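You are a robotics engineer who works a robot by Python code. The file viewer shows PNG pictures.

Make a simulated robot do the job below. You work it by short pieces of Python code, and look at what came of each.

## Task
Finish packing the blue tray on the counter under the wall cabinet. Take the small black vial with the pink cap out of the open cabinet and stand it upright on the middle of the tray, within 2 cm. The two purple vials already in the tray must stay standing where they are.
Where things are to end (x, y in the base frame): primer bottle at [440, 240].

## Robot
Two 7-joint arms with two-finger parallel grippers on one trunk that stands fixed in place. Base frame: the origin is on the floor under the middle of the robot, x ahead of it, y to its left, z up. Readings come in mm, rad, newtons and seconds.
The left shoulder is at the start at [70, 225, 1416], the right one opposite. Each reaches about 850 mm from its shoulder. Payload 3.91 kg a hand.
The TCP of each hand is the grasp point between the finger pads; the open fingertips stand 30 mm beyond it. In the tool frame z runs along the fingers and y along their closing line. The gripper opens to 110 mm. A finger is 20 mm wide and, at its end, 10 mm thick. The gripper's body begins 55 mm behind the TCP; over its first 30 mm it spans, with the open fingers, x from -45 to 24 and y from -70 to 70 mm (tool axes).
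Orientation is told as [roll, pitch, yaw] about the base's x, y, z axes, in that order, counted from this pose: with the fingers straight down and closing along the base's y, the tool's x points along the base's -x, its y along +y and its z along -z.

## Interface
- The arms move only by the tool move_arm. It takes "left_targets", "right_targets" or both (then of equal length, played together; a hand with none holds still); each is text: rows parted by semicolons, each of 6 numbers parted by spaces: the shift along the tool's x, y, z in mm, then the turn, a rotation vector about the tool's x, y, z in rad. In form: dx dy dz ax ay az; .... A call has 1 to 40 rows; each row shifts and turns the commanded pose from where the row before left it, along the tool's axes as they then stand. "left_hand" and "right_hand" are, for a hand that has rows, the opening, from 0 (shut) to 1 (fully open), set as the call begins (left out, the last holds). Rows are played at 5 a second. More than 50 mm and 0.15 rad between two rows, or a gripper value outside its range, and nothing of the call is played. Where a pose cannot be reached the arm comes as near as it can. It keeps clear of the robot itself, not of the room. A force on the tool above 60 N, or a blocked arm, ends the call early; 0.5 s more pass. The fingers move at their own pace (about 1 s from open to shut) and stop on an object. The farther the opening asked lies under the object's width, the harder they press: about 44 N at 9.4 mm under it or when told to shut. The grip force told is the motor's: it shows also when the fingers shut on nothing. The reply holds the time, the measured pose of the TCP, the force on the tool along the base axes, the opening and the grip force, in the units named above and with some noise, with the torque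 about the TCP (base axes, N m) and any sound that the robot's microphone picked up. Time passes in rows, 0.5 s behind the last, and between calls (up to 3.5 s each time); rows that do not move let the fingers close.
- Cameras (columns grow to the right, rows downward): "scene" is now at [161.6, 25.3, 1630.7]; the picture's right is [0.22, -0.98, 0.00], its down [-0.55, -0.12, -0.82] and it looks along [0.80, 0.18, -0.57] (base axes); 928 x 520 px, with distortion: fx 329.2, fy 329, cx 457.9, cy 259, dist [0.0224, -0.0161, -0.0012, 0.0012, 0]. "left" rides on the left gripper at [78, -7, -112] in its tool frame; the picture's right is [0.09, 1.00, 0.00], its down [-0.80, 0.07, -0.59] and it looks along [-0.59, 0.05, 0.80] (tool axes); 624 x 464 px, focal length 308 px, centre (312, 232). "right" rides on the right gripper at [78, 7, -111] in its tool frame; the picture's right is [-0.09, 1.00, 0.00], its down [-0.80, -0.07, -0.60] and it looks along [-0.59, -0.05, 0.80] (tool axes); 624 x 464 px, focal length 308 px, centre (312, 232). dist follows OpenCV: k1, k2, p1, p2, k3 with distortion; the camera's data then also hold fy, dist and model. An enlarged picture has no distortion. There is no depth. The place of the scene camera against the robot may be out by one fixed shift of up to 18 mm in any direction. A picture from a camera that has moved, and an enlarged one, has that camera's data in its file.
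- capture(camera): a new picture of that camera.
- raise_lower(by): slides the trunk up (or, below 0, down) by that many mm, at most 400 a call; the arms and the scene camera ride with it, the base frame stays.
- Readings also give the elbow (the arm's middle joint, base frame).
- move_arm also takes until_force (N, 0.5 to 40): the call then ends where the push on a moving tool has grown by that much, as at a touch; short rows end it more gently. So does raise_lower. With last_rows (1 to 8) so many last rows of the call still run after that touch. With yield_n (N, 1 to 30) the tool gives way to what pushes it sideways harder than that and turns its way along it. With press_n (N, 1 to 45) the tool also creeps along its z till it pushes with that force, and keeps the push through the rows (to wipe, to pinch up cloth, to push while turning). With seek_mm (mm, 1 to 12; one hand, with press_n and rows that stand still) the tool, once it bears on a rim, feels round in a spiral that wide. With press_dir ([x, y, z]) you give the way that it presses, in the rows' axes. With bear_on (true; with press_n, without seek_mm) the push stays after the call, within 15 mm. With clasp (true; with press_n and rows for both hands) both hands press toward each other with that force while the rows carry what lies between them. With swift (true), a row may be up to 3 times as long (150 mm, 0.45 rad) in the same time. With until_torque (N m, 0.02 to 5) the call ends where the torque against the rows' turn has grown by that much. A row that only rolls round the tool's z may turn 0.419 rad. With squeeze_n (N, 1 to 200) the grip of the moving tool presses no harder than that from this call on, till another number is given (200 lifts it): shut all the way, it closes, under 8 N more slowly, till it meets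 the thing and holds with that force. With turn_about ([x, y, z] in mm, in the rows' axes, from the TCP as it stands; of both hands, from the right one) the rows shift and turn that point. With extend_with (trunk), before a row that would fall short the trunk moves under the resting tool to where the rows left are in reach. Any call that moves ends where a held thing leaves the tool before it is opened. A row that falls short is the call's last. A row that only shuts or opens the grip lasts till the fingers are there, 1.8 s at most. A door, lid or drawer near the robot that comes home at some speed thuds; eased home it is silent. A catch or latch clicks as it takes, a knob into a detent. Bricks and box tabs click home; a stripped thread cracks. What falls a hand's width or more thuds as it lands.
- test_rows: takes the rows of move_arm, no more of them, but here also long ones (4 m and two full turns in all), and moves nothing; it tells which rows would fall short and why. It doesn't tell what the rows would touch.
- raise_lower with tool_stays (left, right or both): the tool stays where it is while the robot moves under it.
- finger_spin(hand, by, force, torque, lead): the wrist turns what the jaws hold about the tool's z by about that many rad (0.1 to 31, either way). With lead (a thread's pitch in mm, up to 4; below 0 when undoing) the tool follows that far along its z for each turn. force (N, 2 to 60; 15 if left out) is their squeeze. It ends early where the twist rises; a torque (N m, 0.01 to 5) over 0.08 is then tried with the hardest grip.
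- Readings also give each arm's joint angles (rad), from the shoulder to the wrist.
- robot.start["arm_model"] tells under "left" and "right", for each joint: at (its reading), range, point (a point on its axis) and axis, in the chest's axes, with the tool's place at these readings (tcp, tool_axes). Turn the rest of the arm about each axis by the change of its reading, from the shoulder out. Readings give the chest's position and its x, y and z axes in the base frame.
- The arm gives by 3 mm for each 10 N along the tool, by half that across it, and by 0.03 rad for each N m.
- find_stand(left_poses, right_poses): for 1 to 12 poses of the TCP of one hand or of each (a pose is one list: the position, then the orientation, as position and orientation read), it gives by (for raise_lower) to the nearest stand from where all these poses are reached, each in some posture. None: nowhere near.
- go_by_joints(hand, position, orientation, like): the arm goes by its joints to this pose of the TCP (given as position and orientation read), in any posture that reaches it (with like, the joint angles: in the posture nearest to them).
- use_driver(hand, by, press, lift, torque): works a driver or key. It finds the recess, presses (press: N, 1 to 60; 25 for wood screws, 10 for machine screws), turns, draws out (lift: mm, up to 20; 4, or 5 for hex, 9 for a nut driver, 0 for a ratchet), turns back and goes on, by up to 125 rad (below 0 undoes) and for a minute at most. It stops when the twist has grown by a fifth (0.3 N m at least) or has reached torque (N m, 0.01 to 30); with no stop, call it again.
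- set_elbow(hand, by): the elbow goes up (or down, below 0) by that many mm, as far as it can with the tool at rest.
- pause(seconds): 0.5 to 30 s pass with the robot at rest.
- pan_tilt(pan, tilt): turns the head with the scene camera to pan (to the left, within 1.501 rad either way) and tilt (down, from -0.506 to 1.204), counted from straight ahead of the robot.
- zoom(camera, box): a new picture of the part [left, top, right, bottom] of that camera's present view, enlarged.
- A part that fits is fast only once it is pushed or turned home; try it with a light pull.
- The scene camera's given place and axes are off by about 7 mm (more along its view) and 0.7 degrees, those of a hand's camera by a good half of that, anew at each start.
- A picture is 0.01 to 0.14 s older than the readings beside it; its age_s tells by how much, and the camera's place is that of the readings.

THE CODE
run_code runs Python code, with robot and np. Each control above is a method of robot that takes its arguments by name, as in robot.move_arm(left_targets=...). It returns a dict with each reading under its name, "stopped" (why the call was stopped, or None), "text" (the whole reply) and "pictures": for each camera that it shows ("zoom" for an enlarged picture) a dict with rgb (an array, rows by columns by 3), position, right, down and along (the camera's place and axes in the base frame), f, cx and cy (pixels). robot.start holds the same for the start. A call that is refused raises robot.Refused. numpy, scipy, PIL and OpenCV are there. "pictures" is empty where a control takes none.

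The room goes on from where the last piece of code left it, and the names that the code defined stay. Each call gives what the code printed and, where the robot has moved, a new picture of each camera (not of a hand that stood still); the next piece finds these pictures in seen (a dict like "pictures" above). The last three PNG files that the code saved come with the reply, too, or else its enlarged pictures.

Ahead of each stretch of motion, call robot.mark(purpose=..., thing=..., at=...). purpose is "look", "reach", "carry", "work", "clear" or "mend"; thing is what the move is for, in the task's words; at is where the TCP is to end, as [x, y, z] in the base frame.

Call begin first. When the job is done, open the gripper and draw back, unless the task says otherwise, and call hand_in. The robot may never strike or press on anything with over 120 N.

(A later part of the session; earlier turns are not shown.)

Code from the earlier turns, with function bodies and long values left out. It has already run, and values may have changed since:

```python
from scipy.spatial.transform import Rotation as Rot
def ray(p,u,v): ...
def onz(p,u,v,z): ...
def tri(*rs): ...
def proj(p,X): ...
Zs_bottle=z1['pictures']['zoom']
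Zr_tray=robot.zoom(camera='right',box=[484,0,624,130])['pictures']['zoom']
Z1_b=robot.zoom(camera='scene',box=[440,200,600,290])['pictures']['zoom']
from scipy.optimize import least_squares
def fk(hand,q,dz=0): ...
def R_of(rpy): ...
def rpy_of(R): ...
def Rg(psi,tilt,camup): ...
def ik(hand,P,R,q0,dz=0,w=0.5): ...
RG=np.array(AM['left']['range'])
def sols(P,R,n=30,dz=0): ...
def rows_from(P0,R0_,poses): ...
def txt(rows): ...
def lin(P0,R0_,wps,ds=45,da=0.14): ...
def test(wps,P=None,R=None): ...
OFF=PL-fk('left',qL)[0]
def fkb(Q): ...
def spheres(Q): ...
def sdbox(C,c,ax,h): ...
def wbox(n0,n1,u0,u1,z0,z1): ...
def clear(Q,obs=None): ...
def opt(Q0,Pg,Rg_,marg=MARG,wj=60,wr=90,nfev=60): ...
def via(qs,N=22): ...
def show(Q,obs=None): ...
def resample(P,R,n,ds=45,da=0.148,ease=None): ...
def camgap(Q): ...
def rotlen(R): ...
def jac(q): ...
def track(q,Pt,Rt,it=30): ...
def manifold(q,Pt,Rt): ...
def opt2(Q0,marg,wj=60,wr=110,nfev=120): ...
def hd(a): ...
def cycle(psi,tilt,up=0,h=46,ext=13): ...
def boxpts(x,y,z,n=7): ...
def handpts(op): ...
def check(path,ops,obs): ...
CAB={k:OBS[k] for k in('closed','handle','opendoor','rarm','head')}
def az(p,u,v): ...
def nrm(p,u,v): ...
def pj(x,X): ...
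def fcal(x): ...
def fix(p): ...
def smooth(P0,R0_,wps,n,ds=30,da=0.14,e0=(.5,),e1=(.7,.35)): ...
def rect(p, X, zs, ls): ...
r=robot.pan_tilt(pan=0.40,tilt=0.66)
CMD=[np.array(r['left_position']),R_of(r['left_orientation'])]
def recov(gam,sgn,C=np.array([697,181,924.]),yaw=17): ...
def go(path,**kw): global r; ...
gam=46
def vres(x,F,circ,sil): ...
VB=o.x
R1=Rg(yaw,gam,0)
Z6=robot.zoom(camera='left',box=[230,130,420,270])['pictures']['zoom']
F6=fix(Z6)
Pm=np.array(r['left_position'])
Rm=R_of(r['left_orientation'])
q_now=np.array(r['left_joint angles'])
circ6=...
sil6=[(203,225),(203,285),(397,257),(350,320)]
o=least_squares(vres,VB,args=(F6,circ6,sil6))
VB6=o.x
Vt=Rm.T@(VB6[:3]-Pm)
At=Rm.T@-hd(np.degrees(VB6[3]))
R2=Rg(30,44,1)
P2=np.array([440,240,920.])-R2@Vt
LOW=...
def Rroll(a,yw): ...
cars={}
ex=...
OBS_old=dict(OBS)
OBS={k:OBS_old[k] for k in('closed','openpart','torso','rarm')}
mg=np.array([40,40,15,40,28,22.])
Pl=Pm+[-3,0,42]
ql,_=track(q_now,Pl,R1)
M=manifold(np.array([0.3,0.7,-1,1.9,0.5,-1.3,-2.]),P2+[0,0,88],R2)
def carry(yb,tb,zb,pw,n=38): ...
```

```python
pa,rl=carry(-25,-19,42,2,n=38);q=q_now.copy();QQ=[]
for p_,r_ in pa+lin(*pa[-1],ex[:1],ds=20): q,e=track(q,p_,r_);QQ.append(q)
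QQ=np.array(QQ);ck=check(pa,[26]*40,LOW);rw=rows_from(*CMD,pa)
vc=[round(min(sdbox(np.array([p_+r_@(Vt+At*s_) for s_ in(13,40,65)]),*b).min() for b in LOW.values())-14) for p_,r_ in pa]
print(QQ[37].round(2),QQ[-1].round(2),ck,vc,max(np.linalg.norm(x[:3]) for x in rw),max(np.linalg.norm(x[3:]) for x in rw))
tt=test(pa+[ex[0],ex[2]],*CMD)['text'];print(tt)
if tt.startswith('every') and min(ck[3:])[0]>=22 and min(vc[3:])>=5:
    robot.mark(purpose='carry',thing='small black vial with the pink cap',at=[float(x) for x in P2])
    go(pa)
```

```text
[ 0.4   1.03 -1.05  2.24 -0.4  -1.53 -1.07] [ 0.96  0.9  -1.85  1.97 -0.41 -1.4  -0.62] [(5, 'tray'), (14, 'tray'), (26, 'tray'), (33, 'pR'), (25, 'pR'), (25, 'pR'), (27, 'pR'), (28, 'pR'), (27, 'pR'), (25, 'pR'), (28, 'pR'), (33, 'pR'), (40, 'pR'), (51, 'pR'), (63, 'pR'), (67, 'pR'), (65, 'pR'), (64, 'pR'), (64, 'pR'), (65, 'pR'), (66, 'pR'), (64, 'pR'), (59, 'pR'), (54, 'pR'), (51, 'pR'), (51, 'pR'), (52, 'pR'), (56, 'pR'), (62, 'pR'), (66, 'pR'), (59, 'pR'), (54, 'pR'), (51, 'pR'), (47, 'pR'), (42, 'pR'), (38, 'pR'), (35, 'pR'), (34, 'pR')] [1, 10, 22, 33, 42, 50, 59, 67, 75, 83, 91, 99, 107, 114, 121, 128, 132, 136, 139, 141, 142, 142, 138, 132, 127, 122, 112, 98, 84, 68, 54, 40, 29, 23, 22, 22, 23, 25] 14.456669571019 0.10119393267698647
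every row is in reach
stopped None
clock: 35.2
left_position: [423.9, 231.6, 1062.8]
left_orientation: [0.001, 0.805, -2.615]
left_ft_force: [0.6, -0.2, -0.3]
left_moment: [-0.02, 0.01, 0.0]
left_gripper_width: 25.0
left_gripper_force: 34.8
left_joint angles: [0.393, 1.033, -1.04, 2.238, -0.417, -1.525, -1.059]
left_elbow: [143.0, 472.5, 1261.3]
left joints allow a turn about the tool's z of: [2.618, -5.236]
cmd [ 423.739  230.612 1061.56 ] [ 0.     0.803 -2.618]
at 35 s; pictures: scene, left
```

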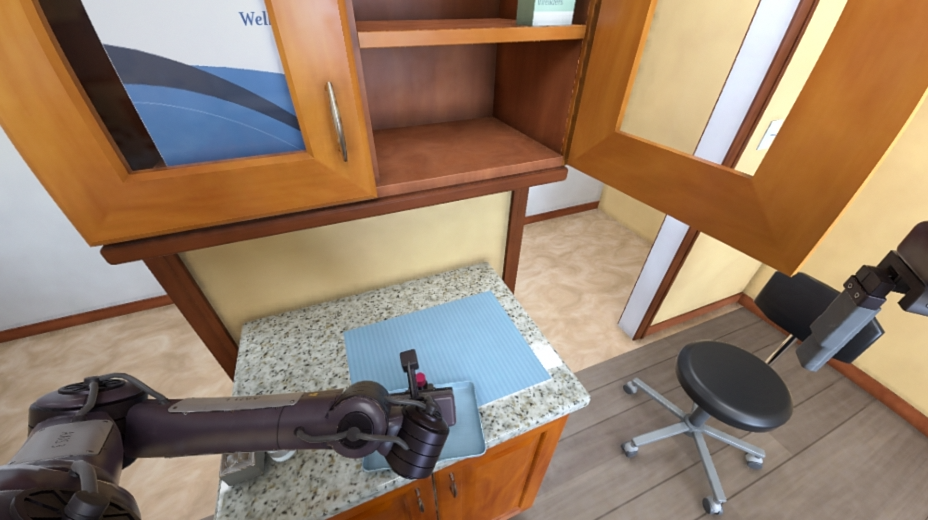

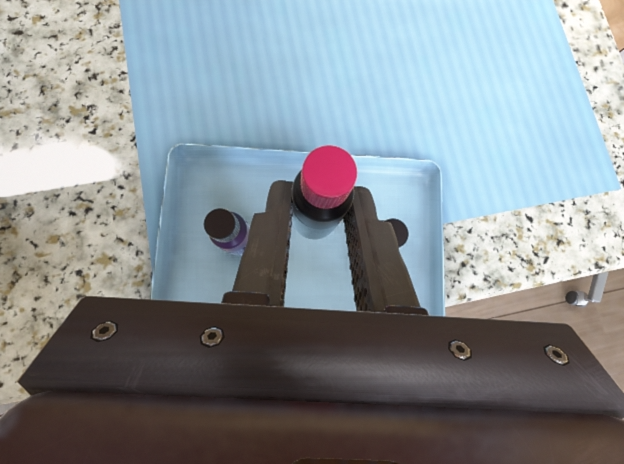

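```python
L7=seen['left'];Z7=robot.zoom(camera='left',box=[190,125,430,290])['pictures']['zoom'];F7=fix(Z7);FL7=fix(L7)
Pm=np.array(r['left_position']);Rm=R_of(r['left_orientation']);q_now=np.array(r['left_joint angles'])
print('vial bottom',Pm+Rm@Vt)
for z in(994,999):
    a=onz(FL7,220,223.5,z);b=onz(FL7,394,233,z);print(z,a,b,(a+b)/2,np.linalg.norm(a-b))
for z in(930,937): print(onz(FL7,162,210,z)@hd(120),onz(FL7,443,225,z)@hd(120),np.array([440,240,0])@hd(120),onz(FL7,240,147,z)@hd(30),np.array([440,240,0])@hd(30))
```

```text
vial bottom [ 440.257  241.051 1009.281]
994 [407.188 291.27  994.   ] [465.258 194.712 994.   ] [436.223 242.991 994.   ] 112.67359587195821
999 [407.04  289.746 999.   ] [463.628 195.652 999.   ] [435.334 242.699 999.   ] 109.79872239907947
113.69620009925657 -128.7062503078861 -12.153903091734625 579.4875422496553 501.05117766515303
110.63048293578697 -125.24481135688268 -12.153903091734625 576.3607501981268 501.05117766515303
at 35 s; pictures: 211_zoom.png
```

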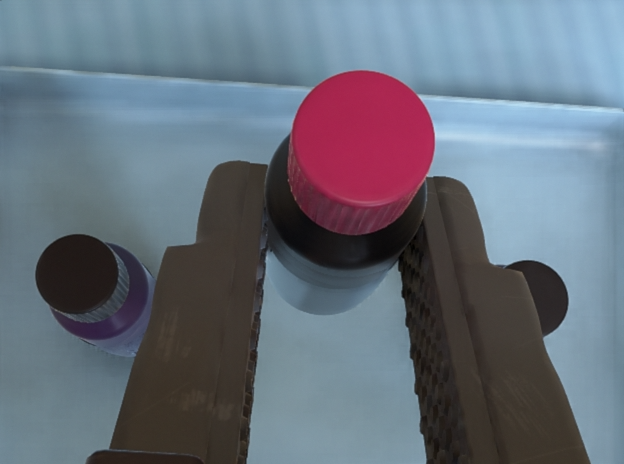

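```python
P_=CMD[0].copy();dz=np.cumsum([5]*15+[3,2]+[1.3]*13)
pa=[(P_+np.array([-0.8,-0.3,0])*min(1,d/30)-[0,0,d],R2) for d in dz]
tt=test(pa,*CMD)['text'];print(tt)
if tt.startswith('every'):
    robot.mark(purpose='carry',thing='small black vial with the pink cap',at=[float(x) for x in P2])
    go(pa,until_force=2.5)
    Pm=np.array(r['left_position']);Rm=R_of(r['left_orientation']);print('vial bottom',Pm+Rm@Vt,Rm@At)
    Z8=robot.zoom(camera='left',box=[160,110,490,320])['pictures']['zoom']
    Z8r=robot.zoom(camera='right',box=[504,0,624,100])['pictures']['zoom']
```

```text
every row is in reach
stopped stopped in row 25 (left hand): the force on the tool changed by as much as was asked; the commanded pose now lies on the row's line, as far along as the tool got
clock: 40.7
left_position: [425.4, 232.6, 973.9]
left_orientation: [0.003, 0.805, -2.615]
left_ft_force: [0.8, -0.8, 1.1]
left_moment: [-0.01, 0.0, -0.01]
left_gripper_width: 25.0
left_gripper_force: 34.6
left_joint angles: [0.951, 0.93, -1.827, 1.998, -0.382, -1.405, -0.67]
left_elbow: [223.1, 456.2, 1300.8]
left joints allow a turn about the tool's z of: [3.84, -6.283]
stopped in row 25 (left hand): the force on the tool changed by as much as was asked; the commanded pose now lies on the row's line, as far along as the tool got
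cmd [425.4 232.6 973.9] [ 0.003  0.805 -2.615]
vial bottom [441.808 241.963 920.381] [0.    0.003 1.   ]
at 41 s; pictures: scene, left, 214_zoom.png, 215_zoom.png
```

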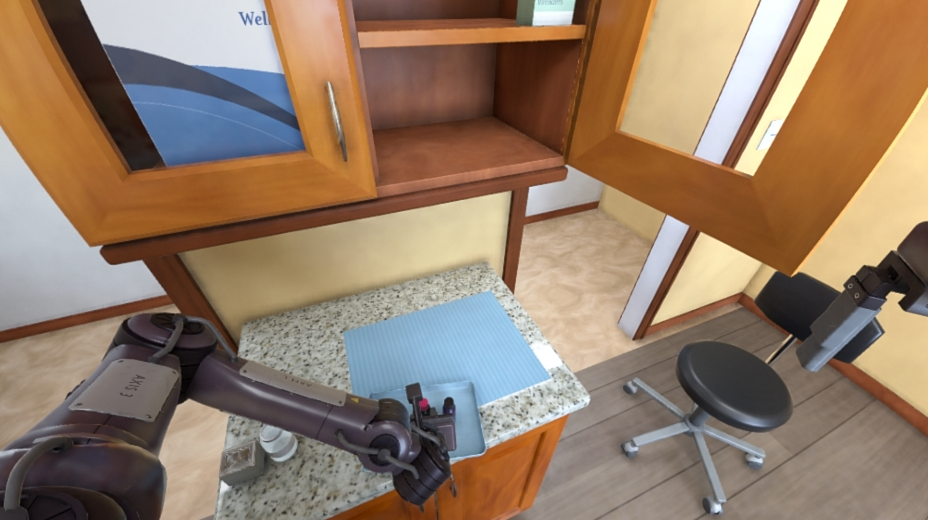

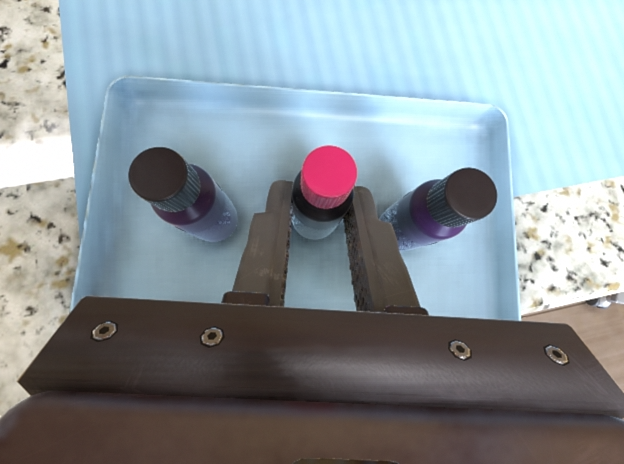

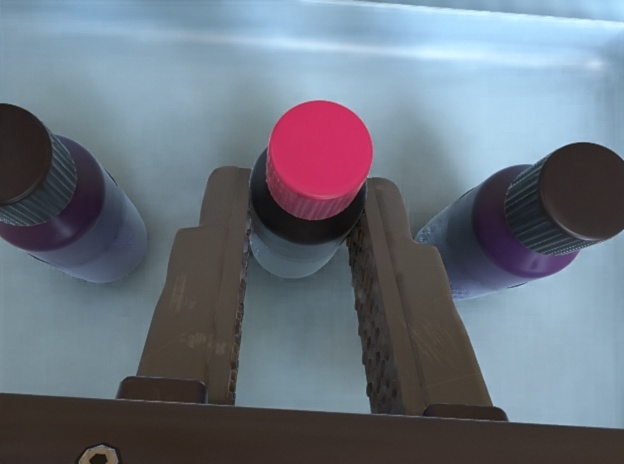

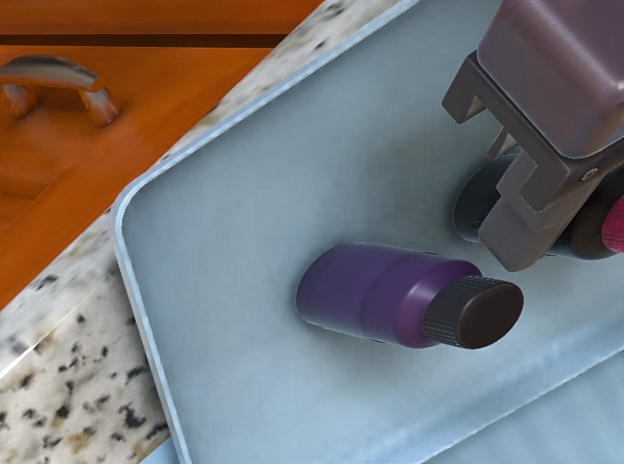

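```python
P_=CMD[0].copy();Rc=CMD[1];q_now=np.array(r['left_joint angles'])
pa=smooth(P_,Rc,[(P_-hd(30)*18+[0,0,22],Rc),(P_-hd(30)*32+[0,0,65],Rc),(P_-hd(30)*32+[0,0,125],Rc@Rot.from_rotvec([0,0.12,0]).as_matrix())],11,e0=(.35,.6,.85),e1=(.8,.4))
q=q_now.copy()
for p_,r_ in pa: q,e=track(q,p_,r_);print(p_.round(),r_[:,2].round(2),q.round(2))
tt=test(pa,*CMD)['text'];print(tt)
if tt.startswith('every'):
    robot.mark(purpose='clear',thing='small black vial with the pink cap',at=[float(x) for x in pa[-1][0]])
    go([(P_,Rc)],left_hand=0.315)
    if r['left_gripper_width']>32: go(pa)
```

```text
[422. 231. 978.] [ 0.62  0.36 -0.69] [ 0.93  0.93 -1.8   2.01 -0.39 -1.42 -0.68]
[417. 228. 984.] [ 0.62  0.36 -0.69] [ 0.9   0.94 -1.76  2.04 -0.4  -1.44 -0.69]
[411. 224. 994.] [ 0.62  0.36 -0.69] [ 0.85  0.96 -1.7   2.08 -0.41 -1.47 -0.71]
[ 405.  221. 1008.] [ 0.62  0.36 -0.69] [ 0.79  0.98 -1.62  2.13 -0.42 -1.51 -0.75]
[ 400.  218. 1022.] [ 0.62  0.36 -0.69] [ 0.72  1.   -1.53  2.18 -0.41 -1.54 -0.81]
[ 398.  217. 1036.] [ 0.62  0.36 -0.69] [ 0.64  1.02 -1.43  2.22 -0.38 -1.57 -0.89]
[ 398.  217. 1051.] [ 0.64  0.37 -0.67] [ 0.64  1.03 -1.41  2.26 -0.38 -1.6  -0.9 ]
[ 398.  217. 1066.] [ 0.66  0.38 -0.65] [ 0.65  1.04 -1.41  2.29 -0.38 -1.64 -0.91]
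[ 398.  217. 1081.] [ 0.67  0.39 -0.63] [ 0.66  1.05 -1.4   2.32 -0.38 -1.67 -0.92]
[ 398.  217. 1093.] [ 0.69  0.4  -0.61] [ 0.67  1.05 -1.39  2.35 -0.38 -1.7  -0.93]
[ 398.  217. 1099.] [ 0.69  0.4  -0.6 ] [ 0.67  1.06 -1.38  2.36 -0.38 -1.71 -0.93]
every row is in reach
stopped None
clock: 41.6
left_position: [425.5, 232.8, 973.7]
left_orientation: [0.004, 0.805, -2.612]
left_ft_force: [-0.3, 0.7, -0.2]
left_mean force: [0.0, -0.03, 0.78]
left_moment: [0.03, -0.04, 0.01]
left_gripper_width: 35.0
left_gripper_force: 0.0
left_joint angles: [0.949, 0.93, -1.826, 1.998, -0.384, -1.403, -0.67]
left_elbow: [226.2, 454.2, 1297.6]
left joints allow a turn about the tool's z of: [3.84, -6.283]
cmd [425.4 232.6 973.9] [ 0.003  0.805 -2.615]
stopped None
clock: 44.5
left_position: [396.4, 215.4, 1099.9]
left_orientation: [0.004, 0.921, -2.617]
left_ft_force: [0.7, 0.0, 0.2]
left_moment: [-0.01, 0.03, 0.0]
left_gripper_width: 35.0
left_gripper_force: 0.0
left_joint angles: [0.654, 1.058, -1.361, 2.367, -0.398, -1.714, -0.927]
left_elbow: [174.0, 476.6, 1288.4]
left joints allow a turn about the tool's z of: [2.269, -0.524]
cmd [ 397.687  216.6   1098.9  ] [ 0.003  0.925 -2.614]
at 45 s; pictures: scene, left
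```

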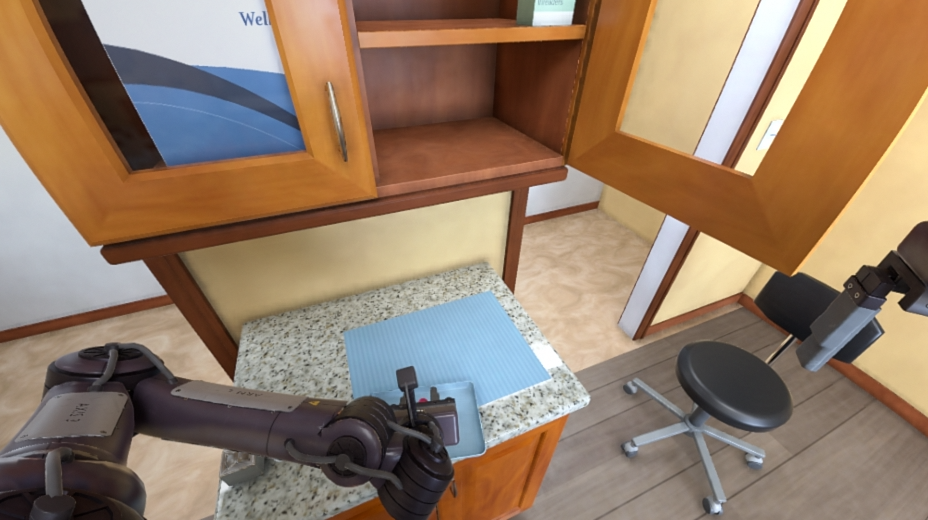

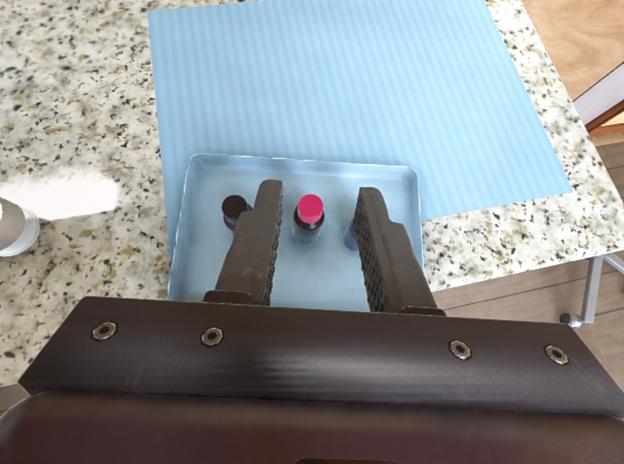

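```python
F9=fix(seen['left']);print('pink cap',onz(F9,310.5,206,998.5),'purple L',onz(F9,234.5,206,998))
Z9=robot.zoom(camera='left',box=[200,150,420,290])['pictures']['zoom']
Z9r=robot.zoom(camera='right',box=[504,0,624,100])['pictures']['zoom']
Z9s=robot.zoom(camera='scene',box=[460,0,620,70])['pictures']['zoom']
for uv in((556,308),(739,301)): print('floss corner expected at',proj(Z9s,tri(ray(Zs_bottle,*uv),ray(Z1_b,*{556:(459,392),739:(640,381)}[uv[0]]))[0]))
print('purple R cap expected',proj(Z9r,onz(Zr_tray,520,241,998)))
```

```text
pink cap [440.763 242.588 998.5  ] purple L [408.099 290.648 998.   ]
floss corner expected at [419.257 206.711]
floss corner expected at [642.638 201.663]
purple R cap expected [494.854 318.152]
at 45 s; pictures: 221_zoom.png, 222_zoom.png, 223_zoom.png
```

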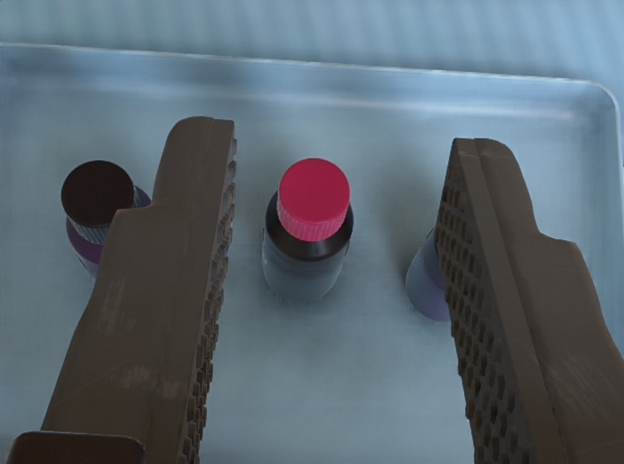

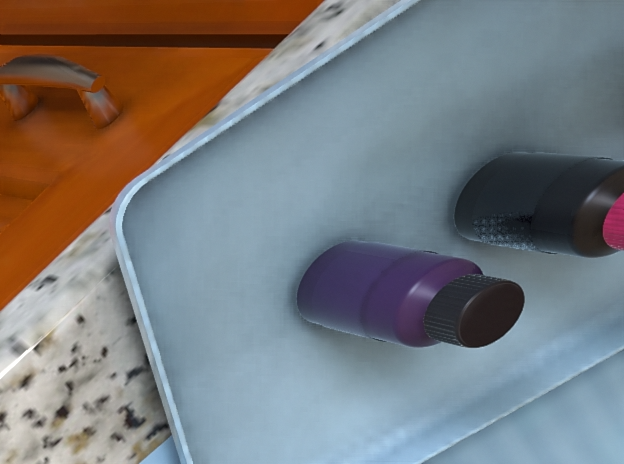

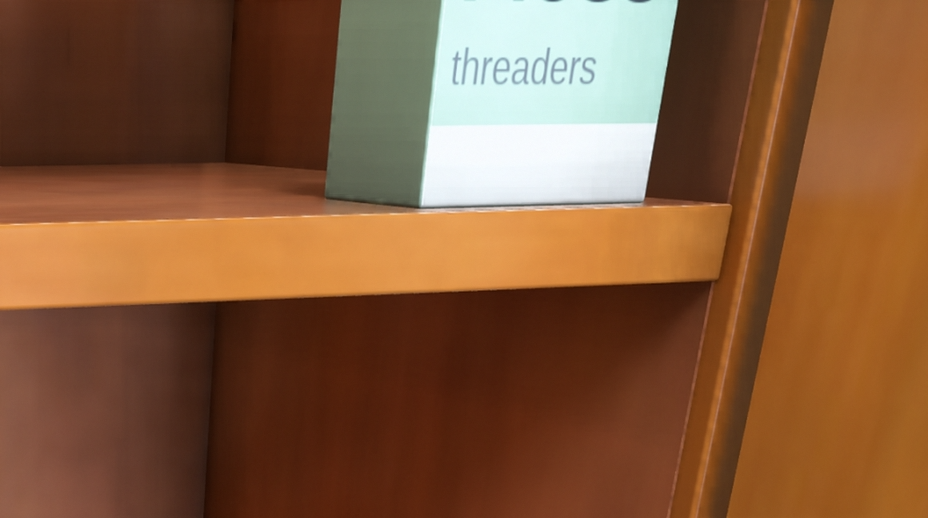

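Request:
hand_in()

```text
Handed in.
```

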